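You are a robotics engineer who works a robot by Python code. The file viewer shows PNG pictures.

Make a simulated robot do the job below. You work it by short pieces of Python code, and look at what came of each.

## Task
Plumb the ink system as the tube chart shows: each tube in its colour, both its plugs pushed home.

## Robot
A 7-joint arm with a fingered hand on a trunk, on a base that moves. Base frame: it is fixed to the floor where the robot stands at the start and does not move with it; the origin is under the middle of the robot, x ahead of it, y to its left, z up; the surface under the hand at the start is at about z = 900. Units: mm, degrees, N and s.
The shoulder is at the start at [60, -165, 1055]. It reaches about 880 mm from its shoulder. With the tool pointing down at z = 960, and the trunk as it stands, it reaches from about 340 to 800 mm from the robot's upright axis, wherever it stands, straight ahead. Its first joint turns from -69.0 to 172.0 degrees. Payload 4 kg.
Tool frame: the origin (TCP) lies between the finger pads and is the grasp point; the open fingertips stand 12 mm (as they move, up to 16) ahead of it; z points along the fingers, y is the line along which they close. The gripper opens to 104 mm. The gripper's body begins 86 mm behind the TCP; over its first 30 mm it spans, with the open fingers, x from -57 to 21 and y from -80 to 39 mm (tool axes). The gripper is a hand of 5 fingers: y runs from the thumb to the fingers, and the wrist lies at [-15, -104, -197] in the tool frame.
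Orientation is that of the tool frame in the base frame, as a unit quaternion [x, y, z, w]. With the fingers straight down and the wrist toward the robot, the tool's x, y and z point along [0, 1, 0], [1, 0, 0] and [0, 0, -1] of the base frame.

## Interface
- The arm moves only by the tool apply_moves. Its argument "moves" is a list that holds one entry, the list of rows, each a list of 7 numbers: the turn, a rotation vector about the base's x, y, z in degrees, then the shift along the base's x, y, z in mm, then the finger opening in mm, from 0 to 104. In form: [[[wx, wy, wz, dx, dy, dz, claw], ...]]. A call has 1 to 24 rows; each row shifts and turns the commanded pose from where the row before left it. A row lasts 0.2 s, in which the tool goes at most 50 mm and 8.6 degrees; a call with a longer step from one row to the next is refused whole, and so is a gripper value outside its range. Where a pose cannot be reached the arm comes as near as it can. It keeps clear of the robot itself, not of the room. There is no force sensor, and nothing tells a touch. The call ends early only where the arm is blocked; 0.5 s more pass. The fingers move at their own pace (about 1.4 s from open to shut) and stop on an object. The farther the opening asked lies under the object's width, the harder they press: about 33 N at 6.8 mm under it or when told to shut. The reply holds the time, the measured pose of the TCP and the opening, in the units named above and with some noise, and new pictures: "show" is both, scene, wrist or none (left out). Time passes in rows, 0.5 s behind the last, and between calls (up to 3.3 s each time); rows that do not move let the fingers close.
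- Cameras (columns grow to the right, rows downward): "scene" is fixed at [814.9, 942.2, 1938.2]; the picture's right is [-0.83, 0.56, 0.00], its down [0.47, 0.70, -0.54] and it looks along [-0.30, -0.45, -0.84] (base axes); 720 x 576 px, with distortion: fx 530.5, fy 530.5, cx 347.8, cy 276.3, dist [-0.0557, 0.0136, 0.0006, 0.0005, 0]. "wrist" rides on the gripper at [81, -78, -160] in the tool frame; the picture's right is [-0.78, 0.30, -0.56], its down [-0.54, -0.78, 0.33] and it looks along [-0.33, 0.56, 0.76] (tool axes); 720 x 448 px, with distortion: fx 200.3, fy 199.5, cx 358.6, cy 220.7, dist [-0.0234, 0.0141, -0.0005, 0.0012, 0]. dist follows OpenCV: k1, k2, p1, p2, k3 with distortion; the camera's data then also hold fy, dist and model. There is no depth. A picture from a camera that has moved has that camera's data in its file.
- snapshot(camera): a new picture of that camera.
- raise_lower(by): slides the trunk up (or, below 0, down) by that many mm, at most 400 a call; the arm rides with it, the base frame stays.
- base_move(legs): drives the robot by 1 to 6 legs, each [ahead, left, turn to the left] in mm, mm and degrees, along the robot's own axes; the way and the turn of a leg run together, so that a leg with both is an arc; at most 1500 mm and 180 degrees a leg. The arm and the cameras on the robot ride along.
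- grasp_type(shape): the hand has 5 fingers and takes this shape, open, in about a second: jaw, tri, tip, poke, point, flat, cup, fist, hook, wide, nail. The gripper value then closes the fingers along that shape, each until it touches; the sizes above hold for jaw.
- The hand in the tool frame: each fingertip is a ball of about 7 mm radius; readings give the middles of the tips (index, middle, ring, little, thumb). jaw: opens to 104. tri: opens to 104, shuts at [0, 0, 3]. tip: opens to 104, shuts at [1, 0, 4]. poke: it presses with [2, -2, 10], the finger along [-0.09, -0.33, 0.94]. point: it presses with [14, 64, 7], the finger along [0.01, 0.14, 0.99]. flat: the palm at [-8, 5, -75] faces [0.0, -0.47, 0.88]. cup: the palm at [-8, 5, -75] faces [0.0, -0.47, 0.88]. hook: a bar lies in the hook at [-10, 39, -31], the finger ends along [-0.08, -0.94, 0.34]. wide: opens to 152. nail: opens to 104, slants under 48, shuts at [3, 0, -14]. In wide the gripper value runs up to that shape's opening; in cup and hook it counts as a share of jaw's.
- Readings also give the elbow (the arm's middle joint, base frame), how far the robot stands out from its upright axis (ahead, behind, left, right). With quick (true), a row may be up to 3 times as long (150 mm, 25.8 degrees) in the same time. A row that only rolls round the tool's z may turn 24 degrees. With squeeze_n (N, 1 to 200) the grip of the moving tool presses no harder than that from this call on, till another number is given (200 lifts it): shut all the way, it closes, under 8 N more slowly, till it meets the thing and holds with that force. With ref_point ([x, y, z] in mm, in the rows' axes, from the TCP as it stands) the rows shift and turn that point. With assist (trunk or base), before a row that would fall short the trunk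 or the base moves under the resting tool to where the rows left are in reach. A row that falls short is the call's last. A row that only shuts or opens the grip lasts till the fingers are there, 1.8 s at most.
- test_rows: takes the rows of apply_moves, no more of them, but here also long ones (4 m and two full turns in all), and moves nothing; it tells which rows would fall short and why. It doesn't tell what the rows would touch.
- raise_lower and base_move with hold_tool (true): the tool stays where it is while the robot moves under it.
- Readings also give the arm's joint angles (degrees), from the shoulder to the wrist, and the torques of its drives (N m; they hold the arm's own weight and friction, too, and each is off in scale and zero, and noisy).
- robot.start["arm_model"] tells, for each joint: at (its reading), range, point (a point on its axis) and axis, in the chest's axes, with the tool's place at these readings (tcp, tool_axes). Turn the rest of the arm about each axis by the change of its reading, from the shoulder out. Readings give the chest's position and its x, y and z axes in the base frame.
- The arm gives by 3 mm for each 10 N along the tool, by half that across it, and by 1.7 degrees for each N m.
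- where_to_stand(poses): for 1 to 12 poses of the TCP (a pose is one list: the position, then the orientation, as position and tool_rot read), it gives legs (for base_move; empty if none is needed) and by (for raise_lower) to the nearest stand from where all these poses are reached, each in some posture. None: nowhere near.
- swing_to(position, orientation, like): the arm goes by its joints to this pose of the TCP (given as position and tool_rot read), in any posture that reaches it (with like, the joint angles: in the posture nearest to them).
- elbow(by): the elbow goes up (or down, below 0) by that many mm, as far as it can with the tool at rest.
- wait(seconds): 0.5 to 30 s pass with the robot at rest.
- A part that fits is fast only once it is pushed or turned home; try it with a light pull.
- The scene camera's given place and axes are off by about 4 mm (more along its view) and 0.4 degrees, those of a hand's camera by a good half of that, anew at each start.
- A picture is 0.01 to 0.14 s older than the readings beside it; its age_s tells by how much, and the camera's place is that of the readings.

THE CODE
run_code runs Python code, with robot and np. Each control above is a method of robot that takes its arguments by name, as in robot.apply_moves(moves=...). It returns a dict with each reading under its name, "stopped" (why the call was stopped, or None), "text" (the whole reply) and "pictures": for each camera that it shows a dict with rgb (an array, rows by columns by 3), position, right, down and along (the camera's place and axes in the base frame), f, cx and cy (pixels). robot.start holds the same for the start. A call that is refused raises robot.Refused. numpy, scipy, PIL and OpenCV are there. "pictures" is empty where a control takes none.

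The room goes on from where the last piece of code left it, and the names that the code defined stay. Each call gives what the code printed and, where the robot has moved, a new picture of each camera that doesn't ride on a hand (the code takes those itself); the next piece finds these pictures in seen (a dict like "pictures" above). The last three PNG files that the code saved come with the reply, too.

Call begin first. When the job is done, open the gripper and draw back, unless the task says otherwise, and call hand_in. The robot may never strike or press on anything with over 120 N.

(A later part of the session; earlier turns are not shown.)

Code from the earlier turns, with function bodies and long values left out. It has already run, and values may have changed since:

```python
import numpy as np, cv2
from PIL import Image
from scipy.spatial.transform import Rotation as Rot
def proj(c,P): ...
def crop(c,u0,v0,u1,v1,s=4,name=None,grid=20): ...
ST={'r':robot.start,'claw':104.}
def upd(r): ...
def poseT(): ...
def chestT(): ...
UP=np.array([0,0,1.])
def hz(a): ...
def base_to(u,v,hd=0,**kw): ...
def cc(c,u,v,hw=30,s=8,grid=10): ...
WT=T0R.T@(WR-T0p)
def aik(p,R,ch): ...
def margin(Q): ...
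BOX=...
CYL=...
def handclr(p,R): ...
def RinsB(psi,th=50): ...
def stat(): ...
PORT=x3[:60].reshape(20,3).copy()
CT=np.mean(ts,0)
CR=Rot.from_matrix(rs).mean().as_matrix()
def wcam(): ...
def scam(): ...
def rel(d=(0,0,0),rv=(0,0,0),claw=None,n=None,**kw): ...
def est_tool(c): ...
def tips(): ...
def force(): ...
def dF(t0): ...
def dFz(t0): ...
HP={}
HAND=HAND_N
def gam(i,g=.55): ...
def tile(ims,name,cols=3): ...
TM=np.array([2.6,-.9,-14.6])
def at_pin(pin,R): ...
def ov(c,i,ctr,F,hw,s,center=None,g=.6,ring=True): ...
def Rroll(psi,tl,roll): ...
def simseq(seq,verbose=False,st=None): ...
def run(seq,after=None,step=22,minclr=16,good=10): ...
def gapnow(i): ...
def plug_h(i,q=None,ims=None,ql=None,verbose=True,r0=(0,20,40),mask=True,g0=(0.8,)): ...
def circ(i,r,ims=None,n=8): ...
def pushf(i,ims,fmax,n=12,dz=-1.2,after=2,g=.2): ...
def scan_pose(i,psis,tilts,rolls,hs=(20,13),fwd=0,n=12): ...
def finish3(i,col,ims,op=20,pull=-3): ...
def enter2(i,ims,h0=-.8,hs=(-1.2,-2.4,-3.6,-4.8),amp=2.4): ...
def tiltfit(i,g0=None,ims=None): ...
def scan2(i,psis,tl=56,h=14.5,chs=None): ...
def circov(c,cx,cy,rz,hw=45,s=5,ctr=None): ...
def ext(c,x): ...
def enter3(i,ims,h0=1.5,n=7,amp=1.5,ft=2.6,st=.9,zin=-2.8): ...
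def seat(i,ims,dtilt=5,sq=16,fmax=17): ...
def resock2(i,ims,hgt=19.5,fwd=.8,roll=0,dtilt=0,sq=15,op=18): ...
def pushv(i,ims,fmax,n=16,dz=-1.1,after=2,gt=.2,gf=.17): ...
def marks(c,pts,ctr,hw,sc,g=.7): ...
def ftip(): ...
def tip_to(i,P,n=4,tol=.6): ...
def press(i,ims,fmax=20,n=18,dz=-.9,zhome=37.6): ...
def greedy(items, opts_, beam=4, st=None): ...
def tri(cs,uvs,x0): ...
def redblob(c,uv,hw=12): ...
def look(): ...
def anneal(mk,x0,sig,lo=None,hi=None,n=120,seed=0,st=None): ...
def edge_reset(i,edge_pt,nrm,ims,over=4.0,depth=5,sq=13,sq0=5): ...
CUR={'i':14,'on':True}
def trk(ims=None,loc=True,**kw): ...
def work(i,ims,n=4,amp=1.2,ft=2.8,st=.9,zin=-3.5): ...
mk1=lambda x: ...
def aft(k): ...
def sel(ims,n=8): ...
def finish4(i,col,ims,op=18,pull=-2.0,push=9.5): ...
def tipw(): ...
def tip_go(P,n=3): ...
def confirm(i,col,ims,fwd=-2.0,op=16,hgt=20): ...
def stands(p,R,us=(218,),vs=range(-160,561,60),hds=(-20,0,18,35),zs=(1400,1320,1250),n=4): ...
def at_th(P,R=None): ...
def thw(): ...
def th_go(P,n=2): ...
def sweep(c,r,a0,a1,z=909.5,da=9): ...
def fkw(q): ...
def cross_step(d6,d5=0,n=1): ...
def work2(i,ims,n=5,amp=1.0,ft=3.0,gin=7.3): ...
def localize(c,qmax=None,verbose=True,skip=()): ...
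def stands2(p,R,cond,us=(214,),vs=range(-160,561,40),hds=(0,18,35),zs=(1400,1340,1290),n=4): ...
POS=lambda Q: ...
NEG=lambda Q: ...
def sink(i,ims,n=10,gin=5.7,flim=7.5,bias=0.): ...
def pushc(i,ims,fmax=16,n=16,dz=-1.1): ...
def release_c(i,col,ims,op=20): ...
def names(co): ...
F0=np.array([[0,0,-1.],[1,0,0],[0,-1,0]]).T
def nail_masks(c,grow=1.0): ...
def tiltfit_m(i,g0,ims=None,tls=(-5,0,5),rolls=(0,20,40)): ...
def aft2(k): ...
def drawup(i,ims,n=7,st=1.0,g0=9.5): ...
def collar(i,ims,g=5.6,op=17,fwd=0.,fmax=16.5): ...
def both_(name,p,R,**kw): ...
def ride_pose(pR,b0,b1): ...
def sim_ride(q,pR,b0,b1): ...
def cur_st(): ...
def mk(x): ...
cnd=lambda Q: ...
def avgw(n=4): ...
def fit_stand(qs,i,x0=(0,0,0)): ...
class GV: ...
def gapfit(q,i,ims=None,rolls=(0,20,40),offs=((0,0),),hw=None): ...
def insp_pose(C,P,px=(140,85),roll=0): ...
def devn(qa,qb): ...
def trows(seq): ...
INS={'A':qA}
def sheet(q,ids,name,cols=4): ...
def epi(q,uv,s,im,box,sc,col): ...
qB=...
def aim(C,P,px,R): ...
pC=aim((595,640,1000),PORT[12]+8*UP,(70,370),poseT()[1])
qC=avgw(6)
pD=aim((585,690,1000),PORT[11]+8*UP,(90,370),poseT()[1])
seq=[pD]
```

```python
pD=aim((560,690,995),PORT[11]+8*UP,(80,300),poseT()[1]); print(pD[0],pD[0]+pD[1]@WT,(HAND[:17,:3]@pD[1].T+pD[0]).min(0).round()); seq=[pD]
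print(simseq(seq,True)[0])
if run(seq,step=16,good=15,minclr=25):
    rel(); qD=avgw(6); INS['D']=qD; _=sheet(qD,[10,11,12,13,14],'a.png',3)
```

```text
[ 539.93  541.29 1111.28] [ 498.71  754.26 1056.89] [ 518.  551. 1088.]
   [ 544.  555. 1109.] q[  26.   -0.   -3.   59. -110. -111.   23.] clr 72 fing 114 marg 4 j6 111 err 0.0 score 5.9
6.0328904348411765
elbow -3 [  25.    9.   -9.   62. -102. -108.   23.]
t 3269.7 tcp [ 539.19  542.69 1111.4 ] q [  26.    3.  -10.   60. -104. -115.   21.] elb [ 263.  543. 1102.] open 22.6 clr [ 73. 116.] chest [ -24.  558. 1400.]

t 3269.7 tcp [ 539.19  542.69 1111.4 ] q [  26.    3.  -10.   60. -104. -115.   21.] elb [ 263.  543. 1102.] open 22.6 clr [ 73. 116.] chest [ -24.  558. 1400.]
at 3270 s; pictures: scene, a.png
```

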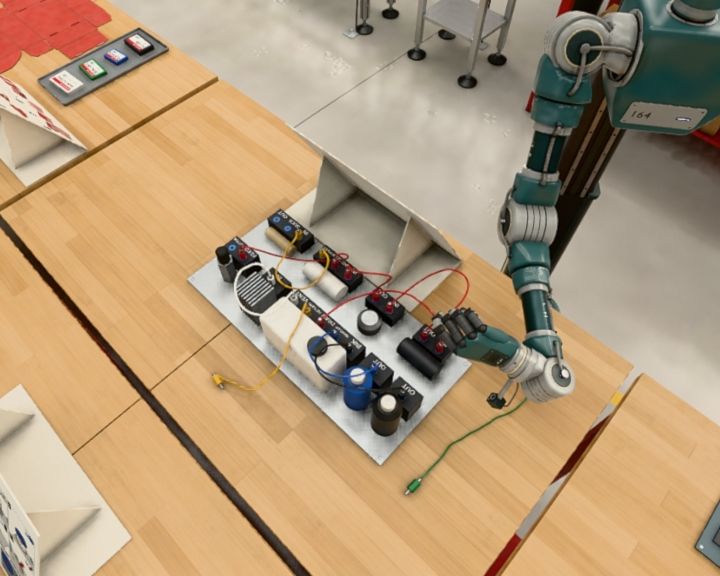

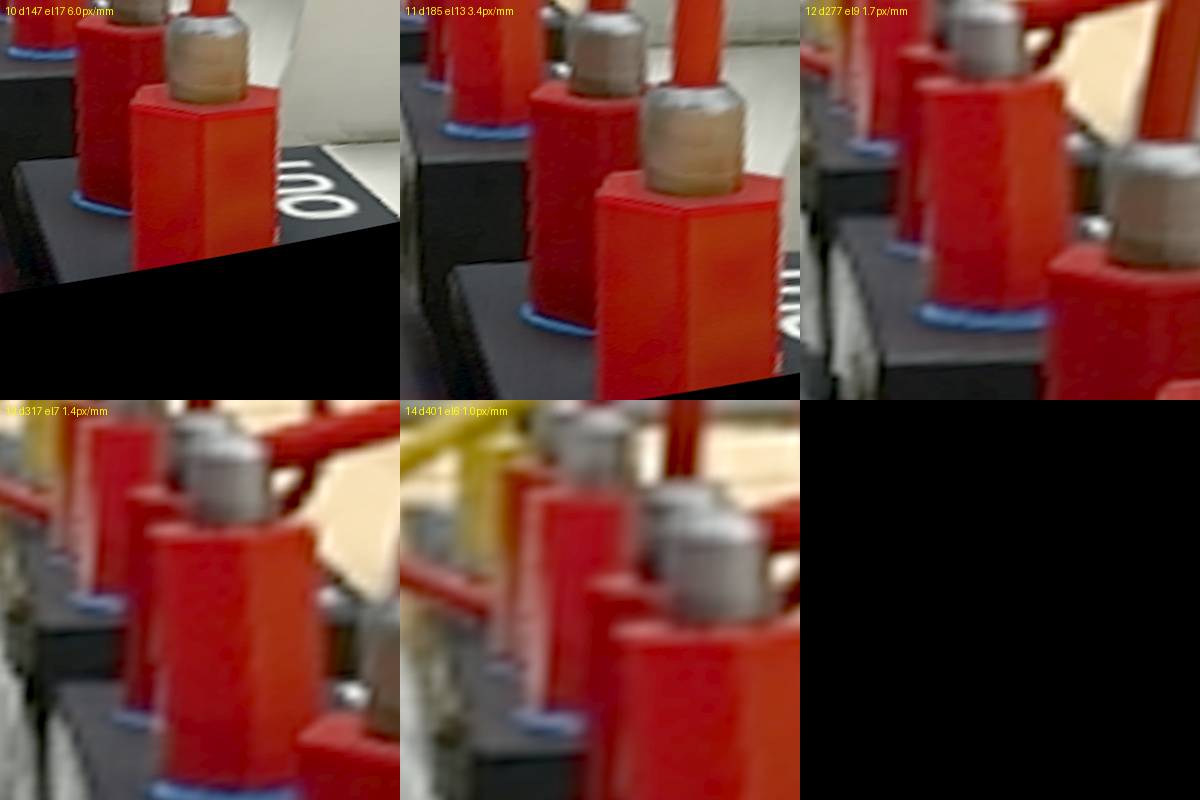

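```python
def scan_c(i,psis,tilts,rolls=(0,),n=8,cnd=NEG,**kw):
    o=[]
    for ps in psis:
        for tl in tilts:
          for ro in rolls:
            R=Rroll(ps,tl,ro); p=PORT[i]+27*UP-R@TM; b,c=handclr(p,R); bb=b.copy(); bb[[0,1]]+=20
            o.append((min(bb[:17].min(),bb[17:].min()/3,c.min()/3),ps,tl,ro,b,c.min(),p,R))
    o.sort(key=lambda t:-t[0])
    for s_,ps,tl,ro,b,c,p,R in o[:n]:
        print(round(s_,1),ps,tl,ro,b[:17].round().astype(int).tolist(),b[17:].min().round(),c.round()); stands2(p,R,cnd,n=1,**kw)
kw=dict(us=(-30,80,210),vs=(300,400,480,555),hds=(-20,10,35),zs=(1400,))
scan_c(12,(-130,-115,-100,-85),(30,40,50),**kw)
scan_c(3,(-10,0,10,20,30),(40,50,58),(-10,0,10),**dict(kw,vs=(100,200,300,400,480,555)))
```

```text
16.7 -130 40 0 [0, -1, 20, 34, 42, 29, 17, 38, 52, 51, 67, 52, 20, 35, 38, 48, 47] 61.0 84.0
   s 18 (210, 300, 35, 1400) [  80.    8. -130.   91.   97.  -98.  146.] clr 85
16.7 -115 40 0 [0, -1, 20, 34, 42, 30, 17, 40, 54, 51, 67, 52, 20, 35, 38, 50, 47] 60.0 74.0
   s 19 (-30, 555, 10, 1400) [ 19.  -4.  -9.  80. -53. -92.  25.] clr 38
16.6 -130 30 0 [0, -1, 20, 37, 43, 27, 17, 34, 48, 49, 66, 52, 20, 35, 39, 57, 49] 66.0 67.0
   s 19 (80, 400, 35, 1400) [  82.   35. -128.  100.   74.  -96.  138.] clr 44
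15.9 -100 50 0 [0, -1, 19, 32, 41, 29, 16, 40, 55, 51, 67, 51, 20, 34, 37, 45, 46] 48.0 72.0
   s 24 (-30, 555, 35, 1400) [  2.   3.  15.  97. -55. -84.  11.] clr 46
15.4 -100 40 0 [0, -1, 20, 35, 42, 30, 17, 40, 55, 51, 67, 52, 20, 35, 38, 56, 47] 62.0 46.0
   s 18 (210, 555, -20, 1400) [-18.  -5. -40. 112. -63. -78.  11.] clr 36
14.3 -115 30 0 [0, -1, 20, 37, 43, 30, 17, 37, 49, 49, 67, 52, 20, 35, 39, 57, 49] 66.0 43.0
   s 16 (210, 300, 35, 1400) [  79.   11. -128.  103.   79. -100.  150.] clr 35
14.0 -115 50 0 [0, -1, 19, 31, 41, 29, 16, 40, 55, 51, 67, 51, 20, 34, 37, 39, 46] 42.0 81.0
   s 24 (-30, 555, 35, 1400) [ 11.  -0.  19.  89. -62. -91.  17.] clr 60
13.9 -85 50 0 [0, -1, 19, 37, 41, 29, 16, 40, 55, 51, 67, 51, 20, 34, 37, 55, 46] 53.0 42.0
   s 20 (210, 555, -20, 1400) [-24.  -4. -40. 113. -69. -64.   1.] clr 38
0.2 20 58 -10 [-1, 0, 3, 22, 35, 17, 15, 31, 44, 43, 62, 48, 0, 19, 24, 41, 45] 35.0 73.0
   s 39 (210, 200, 10, 1400) [  60.   26. -107.  104.   -9.  -39.    4.] clr 75
-0.2 20 50 -10 [-1, 0, 3, 22, 38, 16, 15, 28, 40, 40, 58, 47, 0, 22, 27, 45, 46] 59.0 82.0
   s 42 (80, 100, 35, 1400) [  69.   37. -105.   85.   12.  -26.    6.] clr 82
-0.5 -10 40 0 [0, -1, 0, 14, 29, 8, 10, 21, 30, 30, 49, 39, 1, 26, 33, 52, 46] 64.0 43.0
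   s 30 (80, 100, 35, 1400) [ 63.  33. -95.  85.  11. -48.  30.] clr 57
-0.6 0 40 0 [0, -1, 0, 16, 33, 13, 11, 22, 32, 30, 51, 42, -1, 23, 29, 48, 46] 62.0 69.0
   s 38 (210, 200, 10, 1400) [  62.   23. -105.  104.    4.  -48.   24.] clr 73
-0.6 10 40 0 [0, -1, 1, 20, 37, 17, 13, 23, 36, 31, 53, 45, -1, 21, 27, 45, 46] 59.0 91.0
   s 45 (80, 100, 35, 1400) [  69.   38. -104.   84.   16.  -25.   20.] clr 89
-1.0 20 40 -10 [-1, 0, 2, 20, 37, 14, 15, 23, 35, 34, 54, 46, -1, 21, 29, 47, 47] 61.0 102.0
   s 47 (80, 100, 35, 1400) [  70.   37. -101.   81.   41.  -26.  -16.] clr 100
-1.0 -10 50 0 [0, -1, -1, 12, 27, 11, 12, 23, 36, 37, 55, 42, 0, 25, 32, 51, 46] 64.0 27.0
   s 21 (210, 100, 35, 1400) [ 38.  27. -77. 101. -15. -72.  20.] clr 41
-1.5 20 40 0 [0, -1, 4, 25, 41, 20, 14, 26, 39, 32, 55, 48, -1, 16, 23, 40, 45] 55.0 113.0
   s 49 (80, 100, 35, 1400) [  67.   40. -100.   81.   36.  -15.   -9.] clr 96
at 3270 s; pictures: none, as the robot has not moved
```

```python
R12=RinsB(-108,47); h12=hz(-108); CUR.update(i=12,col='red',tube=False)
seq=[at_pin([545,560,1130],RinsB(-105,70)),at_pin([535,450,1100],R12),at_pin(PORT[12]-18*h12+[0,0,70],R12),at_pin(PORT[12]-18*h12+[0,0,33],R12)]
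print(simseq(seq,True)[0]); ims=[]
def aft2(k): ims.append(crop(scam(),340,240,500,400,3)); return True
run(seq,aft2,step=16,good=15,minclr=25); rel(); q=avgw(4); tile(ims,'b.png',4)
Image.fromarray(q['rgb']).resize((1440,896),Image.BICUBIC).save('c.png'); tile([ov(q,12,PORT[12]+12*UP,F0,24,12,g=.6),gam(cc(q,*proj(q,PORT[12]+11*UP),24,12),.6)],'a.png')
```

```text
[ 545.  560. 1130.] q[  26.   -3.    1.   86.  -83. -106.   -7.] clr 89 fing 122 marg 3 j6 106 err 0.0 score 4.5
   [ 535.  450. 1100.] q[ 16.  -1.  18. 108. -62. -98.  -5.] clr 74 fing 129 marg 11 j6 98 err 0.0 score 14.2
   [ 534.  438. 1011.] q[  9.  -1.  19.  99. -59. -89.   7.] clr 73 fing 40 marg 20 j6 89 err 0.0 score 23.2
   [534. 438. 974.] q[  8.  -1.  20.  94. -59. -86.  13.] clr 61 fing 10 marg 22 j6 86 err 0.0 score 23.1
4.7945891173182185
t 3277.5 tcp [532.13 423.97 965.3 ] q [  5.   8.   9.  95. -50. -95.  19.] elb [ 186.  445. 1069.] open 23.1 clr [45.  8.] chest [ -25.  557. 1401.]
at 3278 s; pictures: scene, b.png, c.png, a.png
```

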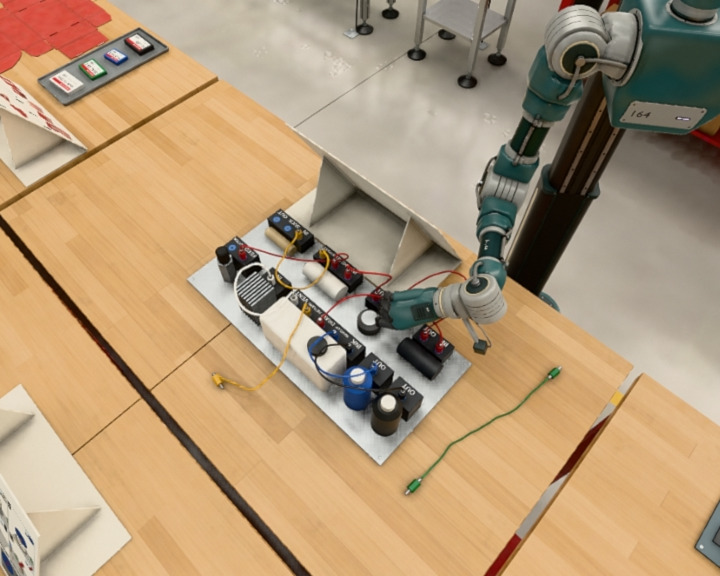

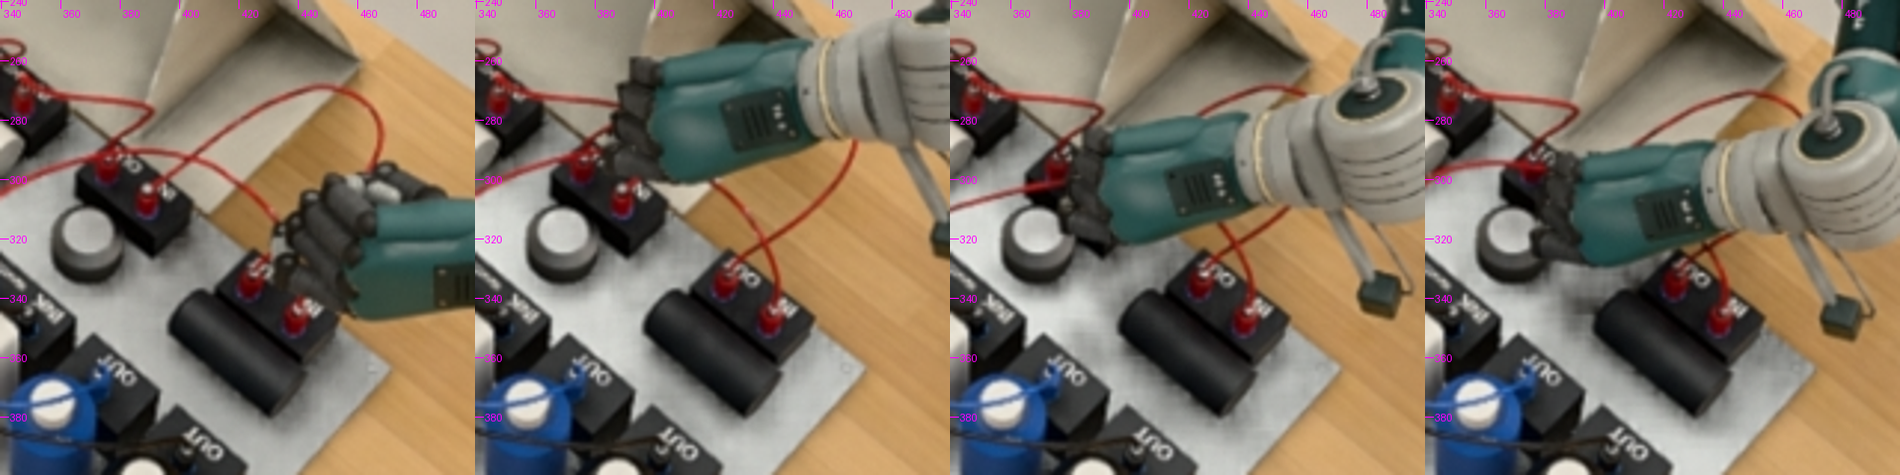

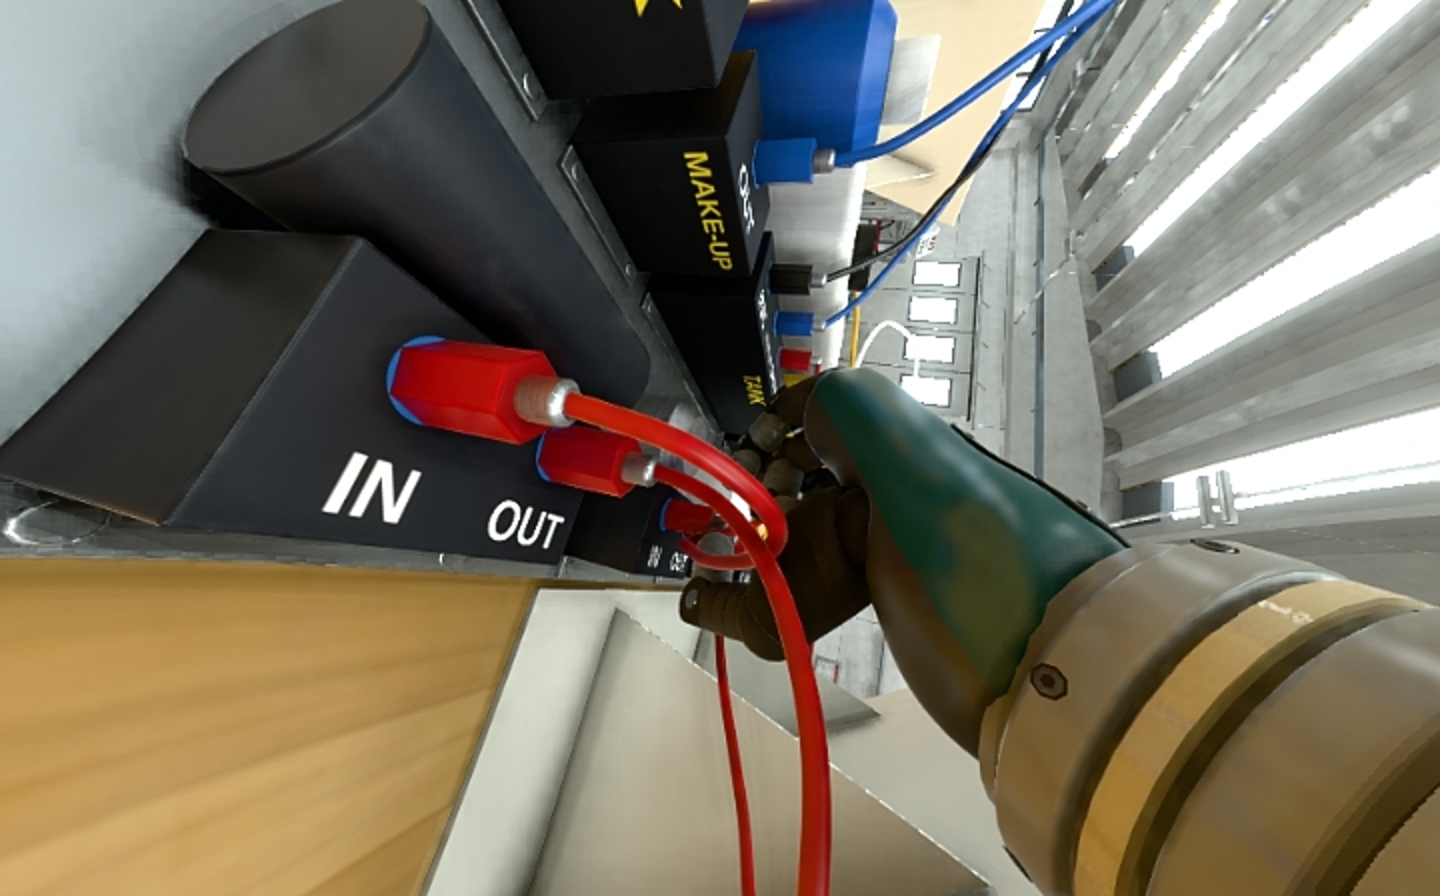

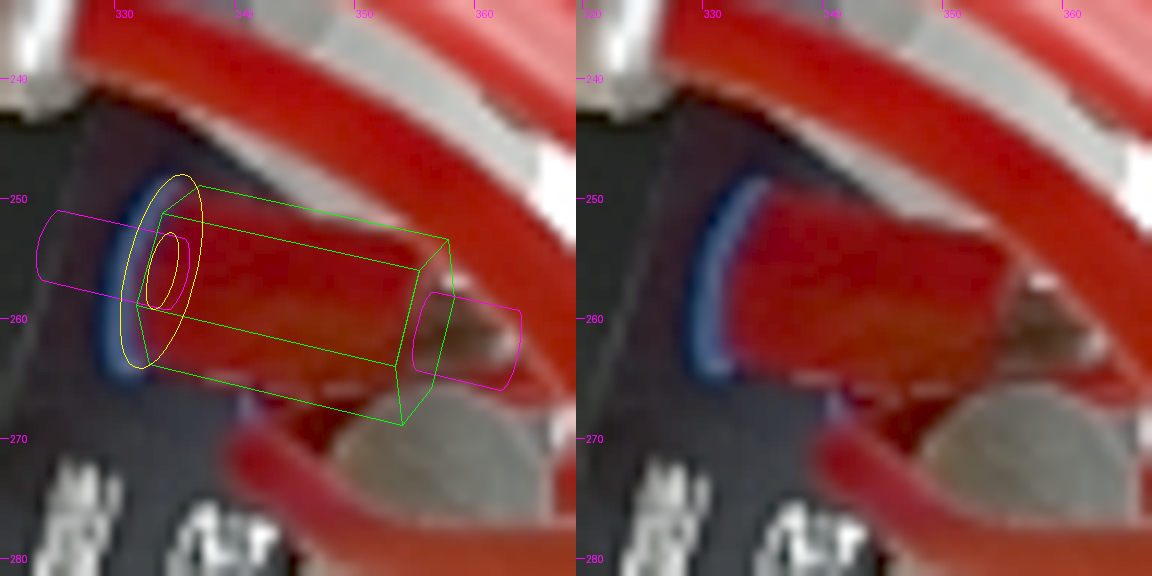

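```python
def repress(i,ims,off=(0,0,0),hgt=28.5,op=20,fmax=15.5):
    tg=PORT[i]+np.array(off,float)+hgt*UP; p,R=est_tool(wcam()); rel(tg+[0,0,.8]-(p+R@TM),claw=op); rel(); p,R=est_tool(avgw(3)); e=tg-(p+R@TM); print(e); rel(e); rel()
    qa=avgw(); ims.append(ov(qa,i,PORT[i]+11*UP,F0,22,9,g=.55)); HP['t0']=t0=force()[0]
    rel(claw=0,squeeze_n=10); rel(n=2); print(tips(),dF(t0).round(1)); q=wcam(); ims.append(gam(cc(q,*proj(q,PORT[i]+11*UP),22,9),.55))
    if not 3.5<ST['r']['opening']<8.5: print('not on the collar'); return False
    for k in range(12):
        F=dF(t0); m=np.clip(F*.15,-.6,.6); rel([m[0],m[1],-1.1]); f=dFz(t0); q=wcam(); p,R=est_tool(q); print(round(f,1),dF(t0).round(1),(p+R@TM-PORT[i]).round(1),tips())
        if k%2: ims.append(gam(cc(q,*proj(q,PORT[i]+11*UP),22,9),.55))
        if f>fmax or ST['r']['fingertips'][0][0]>7.5 or ST['r']['opening']<3: break
    qb=avgw(); ims.append(gam(cc(qb,*proj(qb,PORT[i]+11*UP),22,9),.55)); return True
def let_go(op=20):
    t0=HP['t0']; f=dFz(t0)
    for k in range(10):
        if f<3: break
        F=dF(t0); m=np.clip(F[:2]*.2,-.6,.6); rel([m[0],m[1],2. if f>6 else 1.2]); f=dFz(t0)
    rel(claw=op,n=2); rel([0,0,2])
ims=[]; print(repress(12,ims,off=(-.4,0,-.7))); tile(sel(ims,8),'a.png',4)
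```

```text
[ 0.48  0.26 -1.36]
(7.2, [3.8, 9.2, -14.8], [2.2, -14.7, -14.8]) [ 1.2 -1.2  1. ]
4.3 [ 0.2 -1.   4.2] [ 0.7  0.6 28.6] (6.8, [3.8, 9.2, -14.8], [1.6, -12.6, -15.5])
8.8 [ 1.8 -2.6  7.9] [ 1.3  0.5 28.7] (6.8, [4.9, 9.0, -14.0], [2.1, -14.3, -15.2])
9.5 [ 0.7 -1.6  9.1] [ 1.4  0.6 28.6] (6.5, [4.9, 9.0, -14.0], [1.6, -13.4, -13.9])
11.4 [ 0.5 -1.8 11.1] [ 2.4  0.2 28.4] (6.6, [4.9, 9.0, -14.0], [1.1, -13.2, -15.4])
13.6 [ 0.1 -1.6 13.5] [ 2.4 -0.1 28.1] (6.7, [4.9, 9.0, -14.0], [1.0, -12.8, -15.4])
13.3 [-0.1 -2.  13.2] [ 2.5 -0.2 28.1] (6.8, [4.9, 9.0, -14.0], [1.4, -13.6, -14.8])
15.0 [ 1.5 -1.7 14.2] [ 2.1 -0.8 27.7] (7.0, [5.5, 8.5, -15.3], [1.4, -12.8, -14.9])
18.2 [ 0.6 -0.7 17.9] [ 2.  -1.1 27.5] (7.4, [5.5, 8.5, -15.3], [1.3, -14.1, -14.2])
True
at 3286 s; pictures: scene, a.png
```

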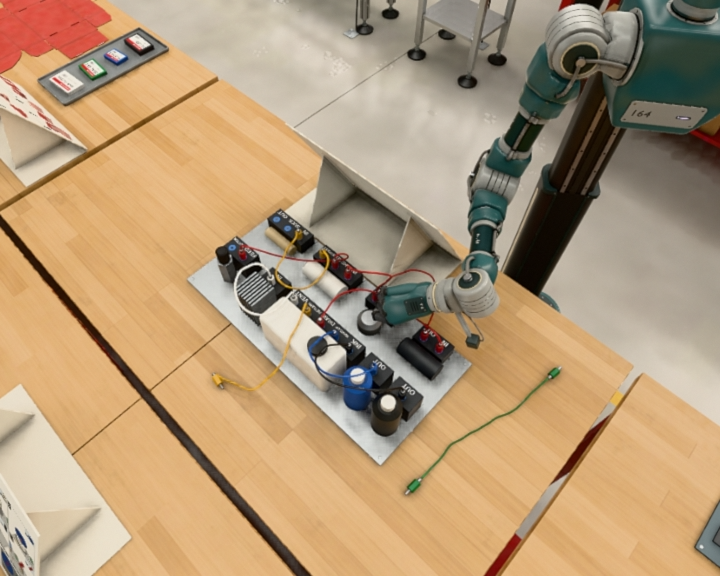

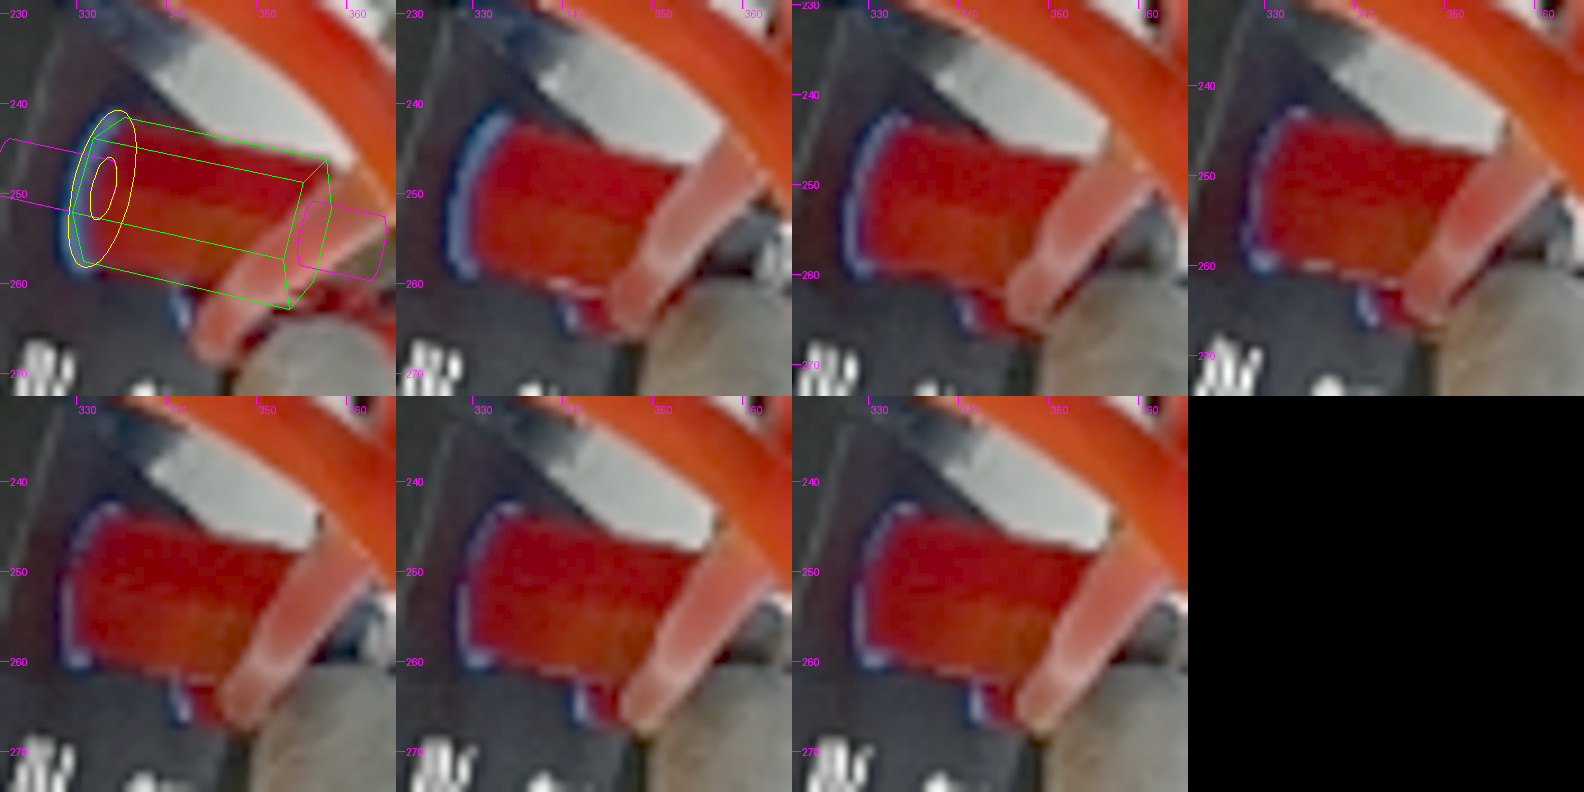

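```python
let_go(22); ims=[]; t0=force()[0]
def aft2(k):
    ims.append(crop(scam(),340,240,500,400,3)); ims.append(gam(cc(wcam(),340,250,80,3),.6)); print(dF(t0).round(1)); return True
seq=[at_pin(PORT[12]-18*h12+[0,0,36],R12),at_pin(PORT[12]-22*h12+[0,0,75],R12),at_pin([540,460,1070],R12)]
run(seq,aft2,step=12,good=10,minclr=25); tile(ims,'b.png',2)
```

```text
[ 0.2 -1.8  0.4]
[-1.2 -0.9  0.6]
elbow -2 [   7.   11.    6.  100.  -48. -102.   15.]
t 3295.1 tcp [ 537.46  449.32 1060.7 ] q [  12.   12.    5.  104.  -50. -109.    8.] elb [ 227.  457. 1079.] open 23.5 clr [ 56. 104.] chest [ -25.  558. 1400.]

[-1.4 -2.1  1.8]
t 3295.1 tcp [ 537.46  449.32 1060.7 ] q [  12.   12.    5.  104.  -50. -109.    8.] elb [ 227.  457. 1079.] open 23.5 clr [ 56. 104.] chest [ -25.  558. 1400.]
at 3295 s; pictures: scene, b.png
```

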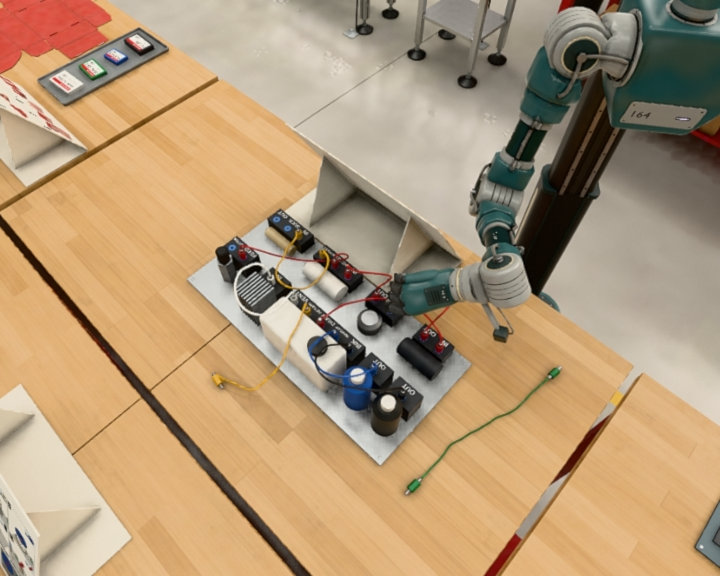

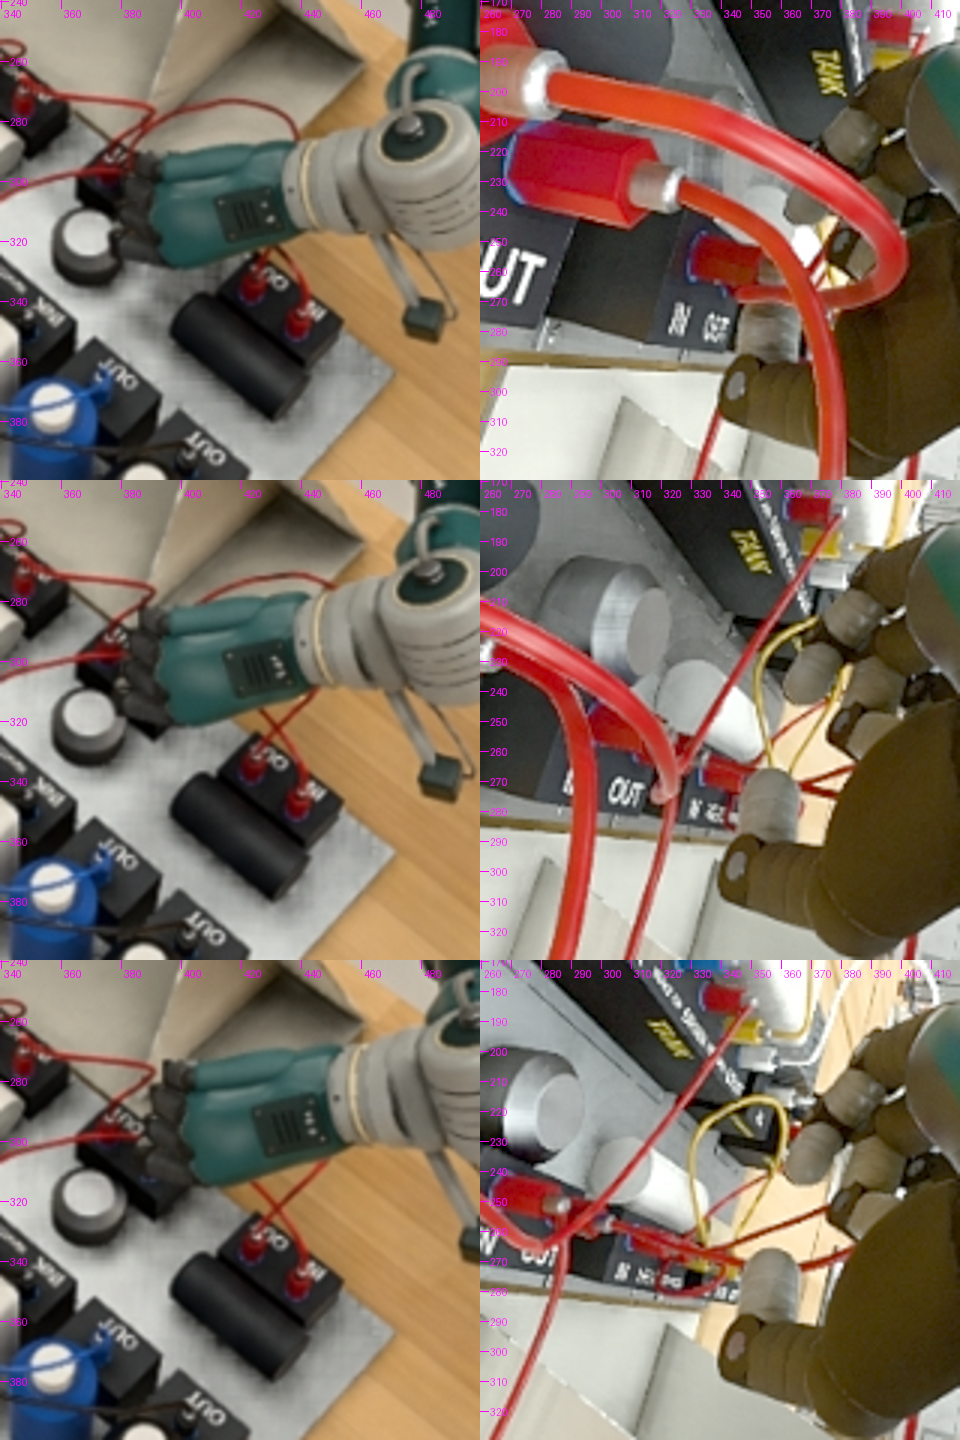

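```python
print(HAND[:17].round(1)); print(BOX); print(CYL.round())
def fine(i,R,op=0,hgt=27.5,fwd=0):
    H=HAND[:17].copy(); H[[0,2,3],1]+=op*np.array([1,.9,.5]); H[[1,12,13],1]-=op*np.array([1,1,.6]); h=R[:,2]*[1,1,0]; h/=np.linalg.norm(h)
    P=H[:,:3]@R.T+PORT[i]+hgt*UP+fwd*h-R@TM; o={}
    for j in (i-1,i+1):
        d=[]
        for r,top in ((7.5,22),(3.2,29)):
            q=np.c_[np.hypot(*(P-PORT[j])[:,:2].T)-r,P[:,2]-PORT[j][2]-top]; d.append(np.linalg.norm(np.maximum(q,0),axis=1)+np.minimum(q.max(1),0))
        o[j]=(np.minimum(*d)-H[:,3]).min()
    q=np.c_[680-P[:,0],P[:,2]-1004]; o['tank']=(np.linalg.norm(np.maximum(q,0),axis=1)+np.minimum(q.max(1),0)-H[:,3]).min(); return o
o=[]
for ps in (-20,-10,0,10,20,30):
    for tl in (35,42,50,58):
        for ro in (-15,-8,0,8):
            f=fine(3,Rroll(ps,tl,ro),op=3.5); o.append((min(f.values()),ps,tl,ro,f))
o.sort(key=lambda t:-t[0])
for t in o[:14]: print(round(t[0],1),t[1:4],{k:round(float(v),1) for k,v in t[4].items()})
```

```text
[[  2.5  13.  -13.5   7. ]
 [  3.  -14.  -15.    7.3]
 [  2.   33.  -20.    8. ]
 [  3.   48.  -40.    9. ]
 [  4.   34.  -62.   13. ]
 [-12.   33.  -35.    9. ]
 [-10.   10.  -32.    8. ]
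 [-28.   28.  -42.    9. ]
 [-43.   24.  -50.    8. ]
 [-40.    4.  -50.    7. ]
 [-43.   22.  -74.   12. ]
 [-20.   28.  -70.   14. ]
 [  3.  -36.  -22.    9. ]
 [  0.  -36.  -48.   10. ]
 [  0.  -34.  -60.   15. ]
 [ -3.  -38.  -85.   21. ]
 [-15.    0.  -90.   30. ]]
[[ 255.  1000.  -503.   880.   900. ]
 [ 487.   775.    13.   612.   906. ]
 [ 637.   679.   545.   596.   967. ]
 [ 637.   679.   469.   521.   967. ]
 [ 637.   679.   244.   456.   967. ]
 [ 637.   679.   171.   223.   967. ]
 [ 637.   679.    34.   126.   967. ]
 [ 680.   752.   255.   447.  1003. ]
 [ 680.   740.   168.   228.   992. ]
 [ 501.   543.   490.   582.   943.5]
 [ 501.   543.   355.   447.   943.5]
 [ 501.   543.   190.   322.   943.5]
 [ 501.   543.    30.   162.   943.5]
 [ 545.   590.   485.   590.   948. ]
 [ 545.   585.   200.   310.   944. ]
 [ 545.   570.    55.   140.   932. ]
 [ 290.   480.    24.   446.   905. ]]
[[ 717.  394.   20. 1016.]
 [ 711.  568.   27. 1000.]
 [ 711.  495.   27. 1000.]
 [ 711.  568.   13. 1026.]
 [ 711.  495.   13. 1026.]
 [ 699.   80.   14. 1013.]
 [ 571.  400.   23.  944.]
 [ 666.  495.    8.  988.]
 [ 665.  390.    8.  989.]
 [ 666.  570.    8.  988.]
 [ 666.  430.    8.  989.]
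 [ 530.  556.    8.  965.]
 [ 665.  350.    8.  989.]
 [ 529.  516.    8.  965.]
 [ 529.  421.    8.  965.]
 [ 529.  381.    8.  965.]
 [ 528.  296.    8.  965.]
 [ 665.  310.    8.  989.]
 [ 665.  270.    8.  989.]
 [ 664.  197.    8.  989.]
 [ 664.  100.    8.  989.]
 [ 528.  256.    8.  965.]
 [ 528.  216.    8.  965.]
 [ 528.  136.    8.  965.]]
-0.4 (20, 58, -15) {2: 2.7, 4: 3.6, 'tank': -0.4}
-0.7 (20, 50, -15) {2: 2.2, 4: 4.6, 'tank': -0.7}
-1.0 (20, 42, -15) {2: 1.6, 4: 5.6, 'tank': -1.0}
-1.0 (20, 58, -8) {2: 3.3, 4: -0.5, 'tank': -1.0}
-1.2 (20, 35, -15) {2: 1.1, 4: 6.4, 'tank': -1.2}
-1.5 (20, 50, -8) {2: 3.1, 4: 0.5, 'tank': -1.5}
-1.6 (-20, 58, 8) {2: 1.3, 4: 4.0, 'tank': -1.6}
-1.9 (-20, 58, 0) {2: -1.7, 4: 6.4, 'tank': -1.9}
-2.0 (-10, 35, 8) {2: 0.7, 4: -2.0, 'tank': 3.1}
-2.1 (-20, 50, 8) {2: 2.0, 4: 3.8, 'tank': -2.1}
-2.1 (-10, 42, 8) {2: 0.2, 4: -2.1, 'tank': 3.6}
-2.1 (20, 42, -8) {2: 2.7, 4: 1.5, 'tank': -2.1}
-2.1 (-10, 50, 8) {2: -0.3, 4: -2.1, 'tank': 3.9}
-2.2 (-10, 58, 8) {2: -0.9, 4: -2.2, 'tank': 3.8}
at 3295 s; pictures: none, as the robot has not moved
```

```python
R3=Rroll(17,44,-13); print(fine(3,R3,3.5,fwd=-1)); p3=PORT[3]+27.5*UP-R3@TM
print((HAND[13:,:3]@R3.T+p3).round())
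stands2(p3,R3,NEG,us=(80,150,210),vs=(100,180,260,340,420),hds=(-10,10,35),zs=(1400,),n=5)
seq=[at_pin([560,520,1120],RinsB(-95,40)),at_pin([600,600,1230],RinsB(-55,40)),at_pin([640,620,1260],RinsB(-20,45))]
sc,st=simseq(seq,True)
Q,E=aik(*seq[-1],chestT()); k=NEG(Q); print(np.c_[Q[k],E[k],margin(Q[k])][::3].round())
```

```text
{2: np.float64(0.9070893389625265), 4: np.float64(3.3274150319977007), 'tank': np.float64(1.4176731514655287)}
[[ 653.  356. 1025.]
 [ 644.  358. 1033.]
 [ 629.  354. 1054.]
 [ 623.  393. 1057.]
 [ 616.  369. 1076.]
 [ 606.  340. 1101.]
 [ 592.  315. 1127.]
 [ 576.  291. 1155.]
 [ 533.  283. 1058.]
 [ 524.  272. 1065.]
 [ 554.  294. 1087.]]
   s 45 (150, 100, 35, 1400) [ 62.  36. -95.  95.  20. -43.  -2.] clr 86
   s 44 (80, 100, 35, 1400) [  71.   35. -104.   83.   29.  -31.   -5.] clr 86
   s 44 (210, 180, 10, 1400) [  62.   20. -101.  100.   19.  -45.   -8.] clr 86
   s 44 (80, 180, 35, 1400) [ 65.  48. -98.  94.  26. -31.  -9.] clr 85
   s 42 (210, 100, 35, 1400) [  63.   34. -100.  103.   13.  -52.    7.] clr 86
   [ 560.  520. 1120.] q[  18.   11.    3.  110.  -43. -107.    0.] clr 62 fing 116 marg 7 j6 107 err 0.0 score 9.7
   [ 600.  600. 1230.] q[  30.   15.    1.  117.  -17. -103.  -28.] clr 35 fing 147 marg 9 j6 103 err 0.0 score 11.6
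   [ 640.  620. 1260.] q[ 31.  23.   9. 114.  18. -91. -53.] clr 12 fing 221 marg 15 j6 91 err 0.0 score 6.1
[[  53.   70.  -46.  115.   40.  -65.   -6.  391.  266. 1333.   29.]
 [  35.   58.  -20.  115.   36.  -75.  -19.  383.  299. 1257.   29.]
 [  30.   43.   -5.  115.   29.  -83.  -33.  368.  352. 1195.   29.]
 [  30.   28.    5.  115.   21.  -90.  -47.  349.  421. 1152.   25.]
 [  33.   14.   15.  115.   11.  -94.  -62.  327.  500. 1135.   21.]
 [ 129.   69. -136.  115.   43.  -48.   17.  391.  267. 1471.   11.]
 [  83.   74.  -81.  115.   42.  -58.    2.  393.  258. 1388.   29.]
 [ -30.  138.    5.  115.   28.  -29.   58.  366.  354. 1609.    9.]
 [ -34.  123.   19.  115.   39.  -38.   34.  381.  300. 1547.   24.]]
at 3295 s; pictures: none, as the robot has not moved
```

```python
seq=[at_pin([560,530,1125],RinsB(-95,42)),at_pin([570,660,1240],RinsB(-65,45))]
if simseq(seq,True)[0]>6:
    run(seq,step=22,good=6,minclr=35); print(base_to(-170,555,35)); stat()
    seq=[at_pin([540,640,1290],RinsB(0,48))]; print(simseq(seq,True)[0])
```

```text
[ 560.  530. 1125.] q[  20.   10.    1.  108.  -45. -108.   -0.] clr 62 fing 117 marg 7 j6 108 err 0.0 score 9.1
   [ 570.  660. 1240.] q[  35.    7.  -11.  111.  -37. -109.  -21.] clr 60 fing 151 marg 6 j6 108 err 0.0 score 7.8
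t 3299.6 tcp [ 574.4   649.75 1229.3 ] q [  35.    8.  -13.  112.  -37. -110.  -20.] elb [ 310.  546. 1135.] open 23.5 clr [ 72. 254.] chest [ -24.  558. 1400.]
(np.float64(-169.04624185962706), np.float64(554.5411599810573), 35.400000000000006)
t 3301.6 tcp [ 434.42  645.68 1230.1 ] q [  35.    8.  -13.  112.  -37. -110.  -20.] elb [ 170.  542. 1134.] open 23.5 clr [170. 297.] chest [-165.  554. 1400.]
   [ 540.  640. 1290.] q[ 39.  27.  11. 101.  37. -87. -72.] clr 120 fing 298 marg 9 j6 87 err 0.0 score 11.7
11.935542215370484
at 3302 s; pictures: scene
```

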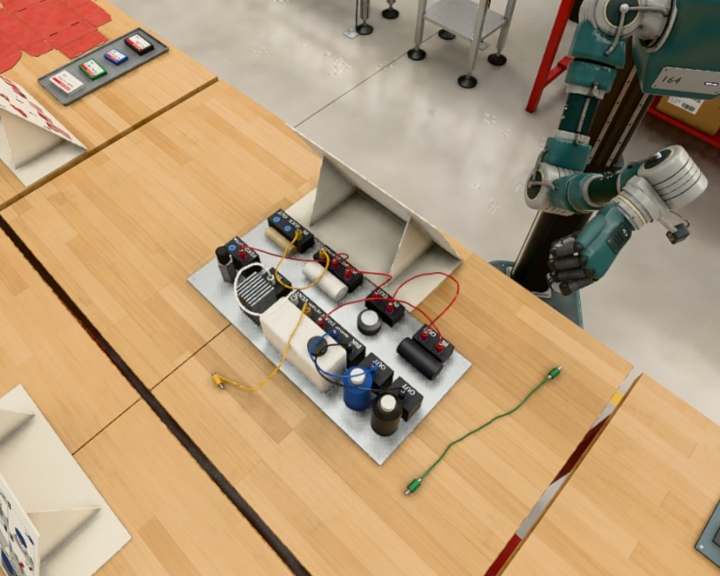

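```python
run(seq,step=25,good=6,minclr=50)
upd(robot.elbow(by=230.)); stat()
st=cur_st(); b1=(150,130,st[2][2],33); clr,fc,pR=sim_ride(st[0],st[1],st[2],b1); print(clr,fc,pR[0])
h3=hz(17); seq=[at_pin([700,330,1230],R3),at_pin(PORT[3]-20*h3+[0,0,160],R3),at_pin(PORT[3]-20*h3+[0,0,75],R3),at_pin(PORT[3]-20*h3+[0,0,36],R3)]
print(simseq(seq,True,st=(st[0],pR,b1))[0])
```

```text
t 3305.1 tcp [ 551.05  641.23 1281.1 ] q [ 39.  27.  10. 103.  37. -88. -70.] elb [ 230.  445. 1178.] open 23.5 clr [117. 309.] chest [-165.  552. 1401.]
t 3307.7 tcp [ 551.24  640.68 1281.5 ] q [ 80.  73. -76. 103.  63. -42. -32.] elb [ 257.  261. 1402.] open 23.5 clr [192. 309.] chest [-164.  551. 1415.]
149.2012816169352 264.5986824529159 [ 873.38  185.97 1281.5 ]
   [ 700.  330. 1230.] q[ 79.  56. -81. 116.  54. -57. -25.] clr 161 fing 204 marg 28 j6 42 err 0.0 score 23.4
   [ 646.  384. 1125.] q[ 68.  44. -86. 114.  32. -57. -11.] clr 51 fing 111 marg 28 j6 57 err 0.0 score 23.1
   [ 646.  384. 1040.] q[ 59.  41. -89. 106.  21. -50.  -7.] clr 44 fing 42 marg 33 j6 50 err 0.0 score 21.0
   [ 646.  384. 1001.] q[ 55.  39. -90. 101.  16. -46.  -5.] clr 65 fing 11 marg 43 j6 46 err 0.0 score 23.4
21.420058170740617
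at 3308 s; pictures: scene
```

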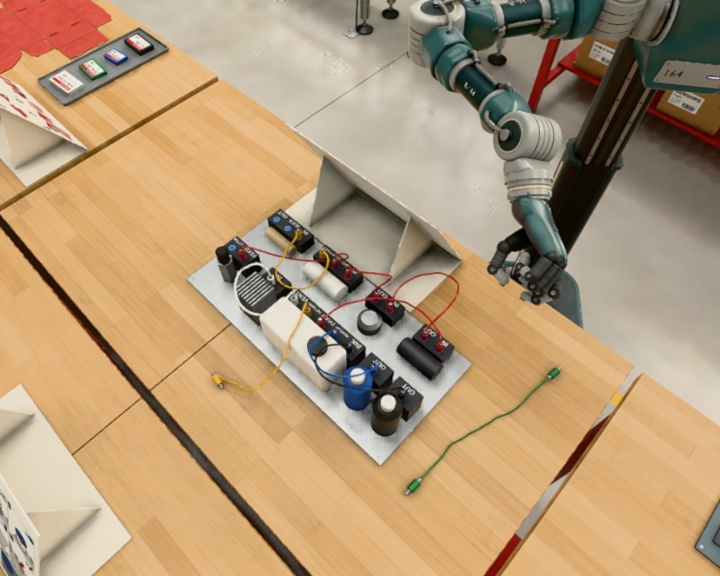

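```python
print(base_to(150,130,33)); CUR.update(i=3,col='blue'); rel(claw=15,n=2)
if simseq(seq,True)[0]>12:
    ims=[]
    def aft2(k): ims.append(crop(scam(),280,230,440,390,3)); return True
    run(seq,aft2,step=16,good=15,minclr=25); rel(); q=avgw(4); tile(ims,'b.png',4)
    Image.fromarray(q['rgb']).resize((1440,896),Image.BICUBIC).save('c.png'); tile([ov(q,3,PORT[3]+12*UP,F0,36,9,g=.6),gam(cc(q,*proj(q,PORT[3]+11*UP),36,9),.6)],'a.png'); print(tips())
```

```text
(np.float64(148.76581500163908), np.float64(126.51237997483922), 32.900000000000006)
   [ 700.  330. 1230.] q[ 80.  55. -81. 115.  54. -57. -25.] clr 161 fing 204 marg 29 j6 43 err 0.0 score 23.4
   [ 646.  384. 1125.] q[ 68.  43. -86. 113.  32. -57. -11.] clr 51 fing 111 marg 28 j6 57 err 0.0 score 23.1
   [ 646.  384. 1040.] q[ 59.  40. -89. 105.  21. -50.  -7.] clr 44 fing 42 marg 33 j6 50 err 0.0 score 21.0
   [ 646.  384. 1001.] q[ 55.  39. -89. 101.  17. -46.  -6.] clr 65 fing 11 marg 43 j6 46 err 0.0 score 23.4
t 3325.1 tcp [658.34 386.01 990.7 ] q [ 55.  40. -88. 103.  18. -48.  -7.] elb [ 591.  -23. 1244.] open 14.4 clr [64. 12.] chest [ 155.  127. 1400.]
(14.4, [3.4, 15.4, -12.6], [3.0, -14.7, -14.7])
at 3325 s; pictures: scene, b.png, c.png, a.png
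```

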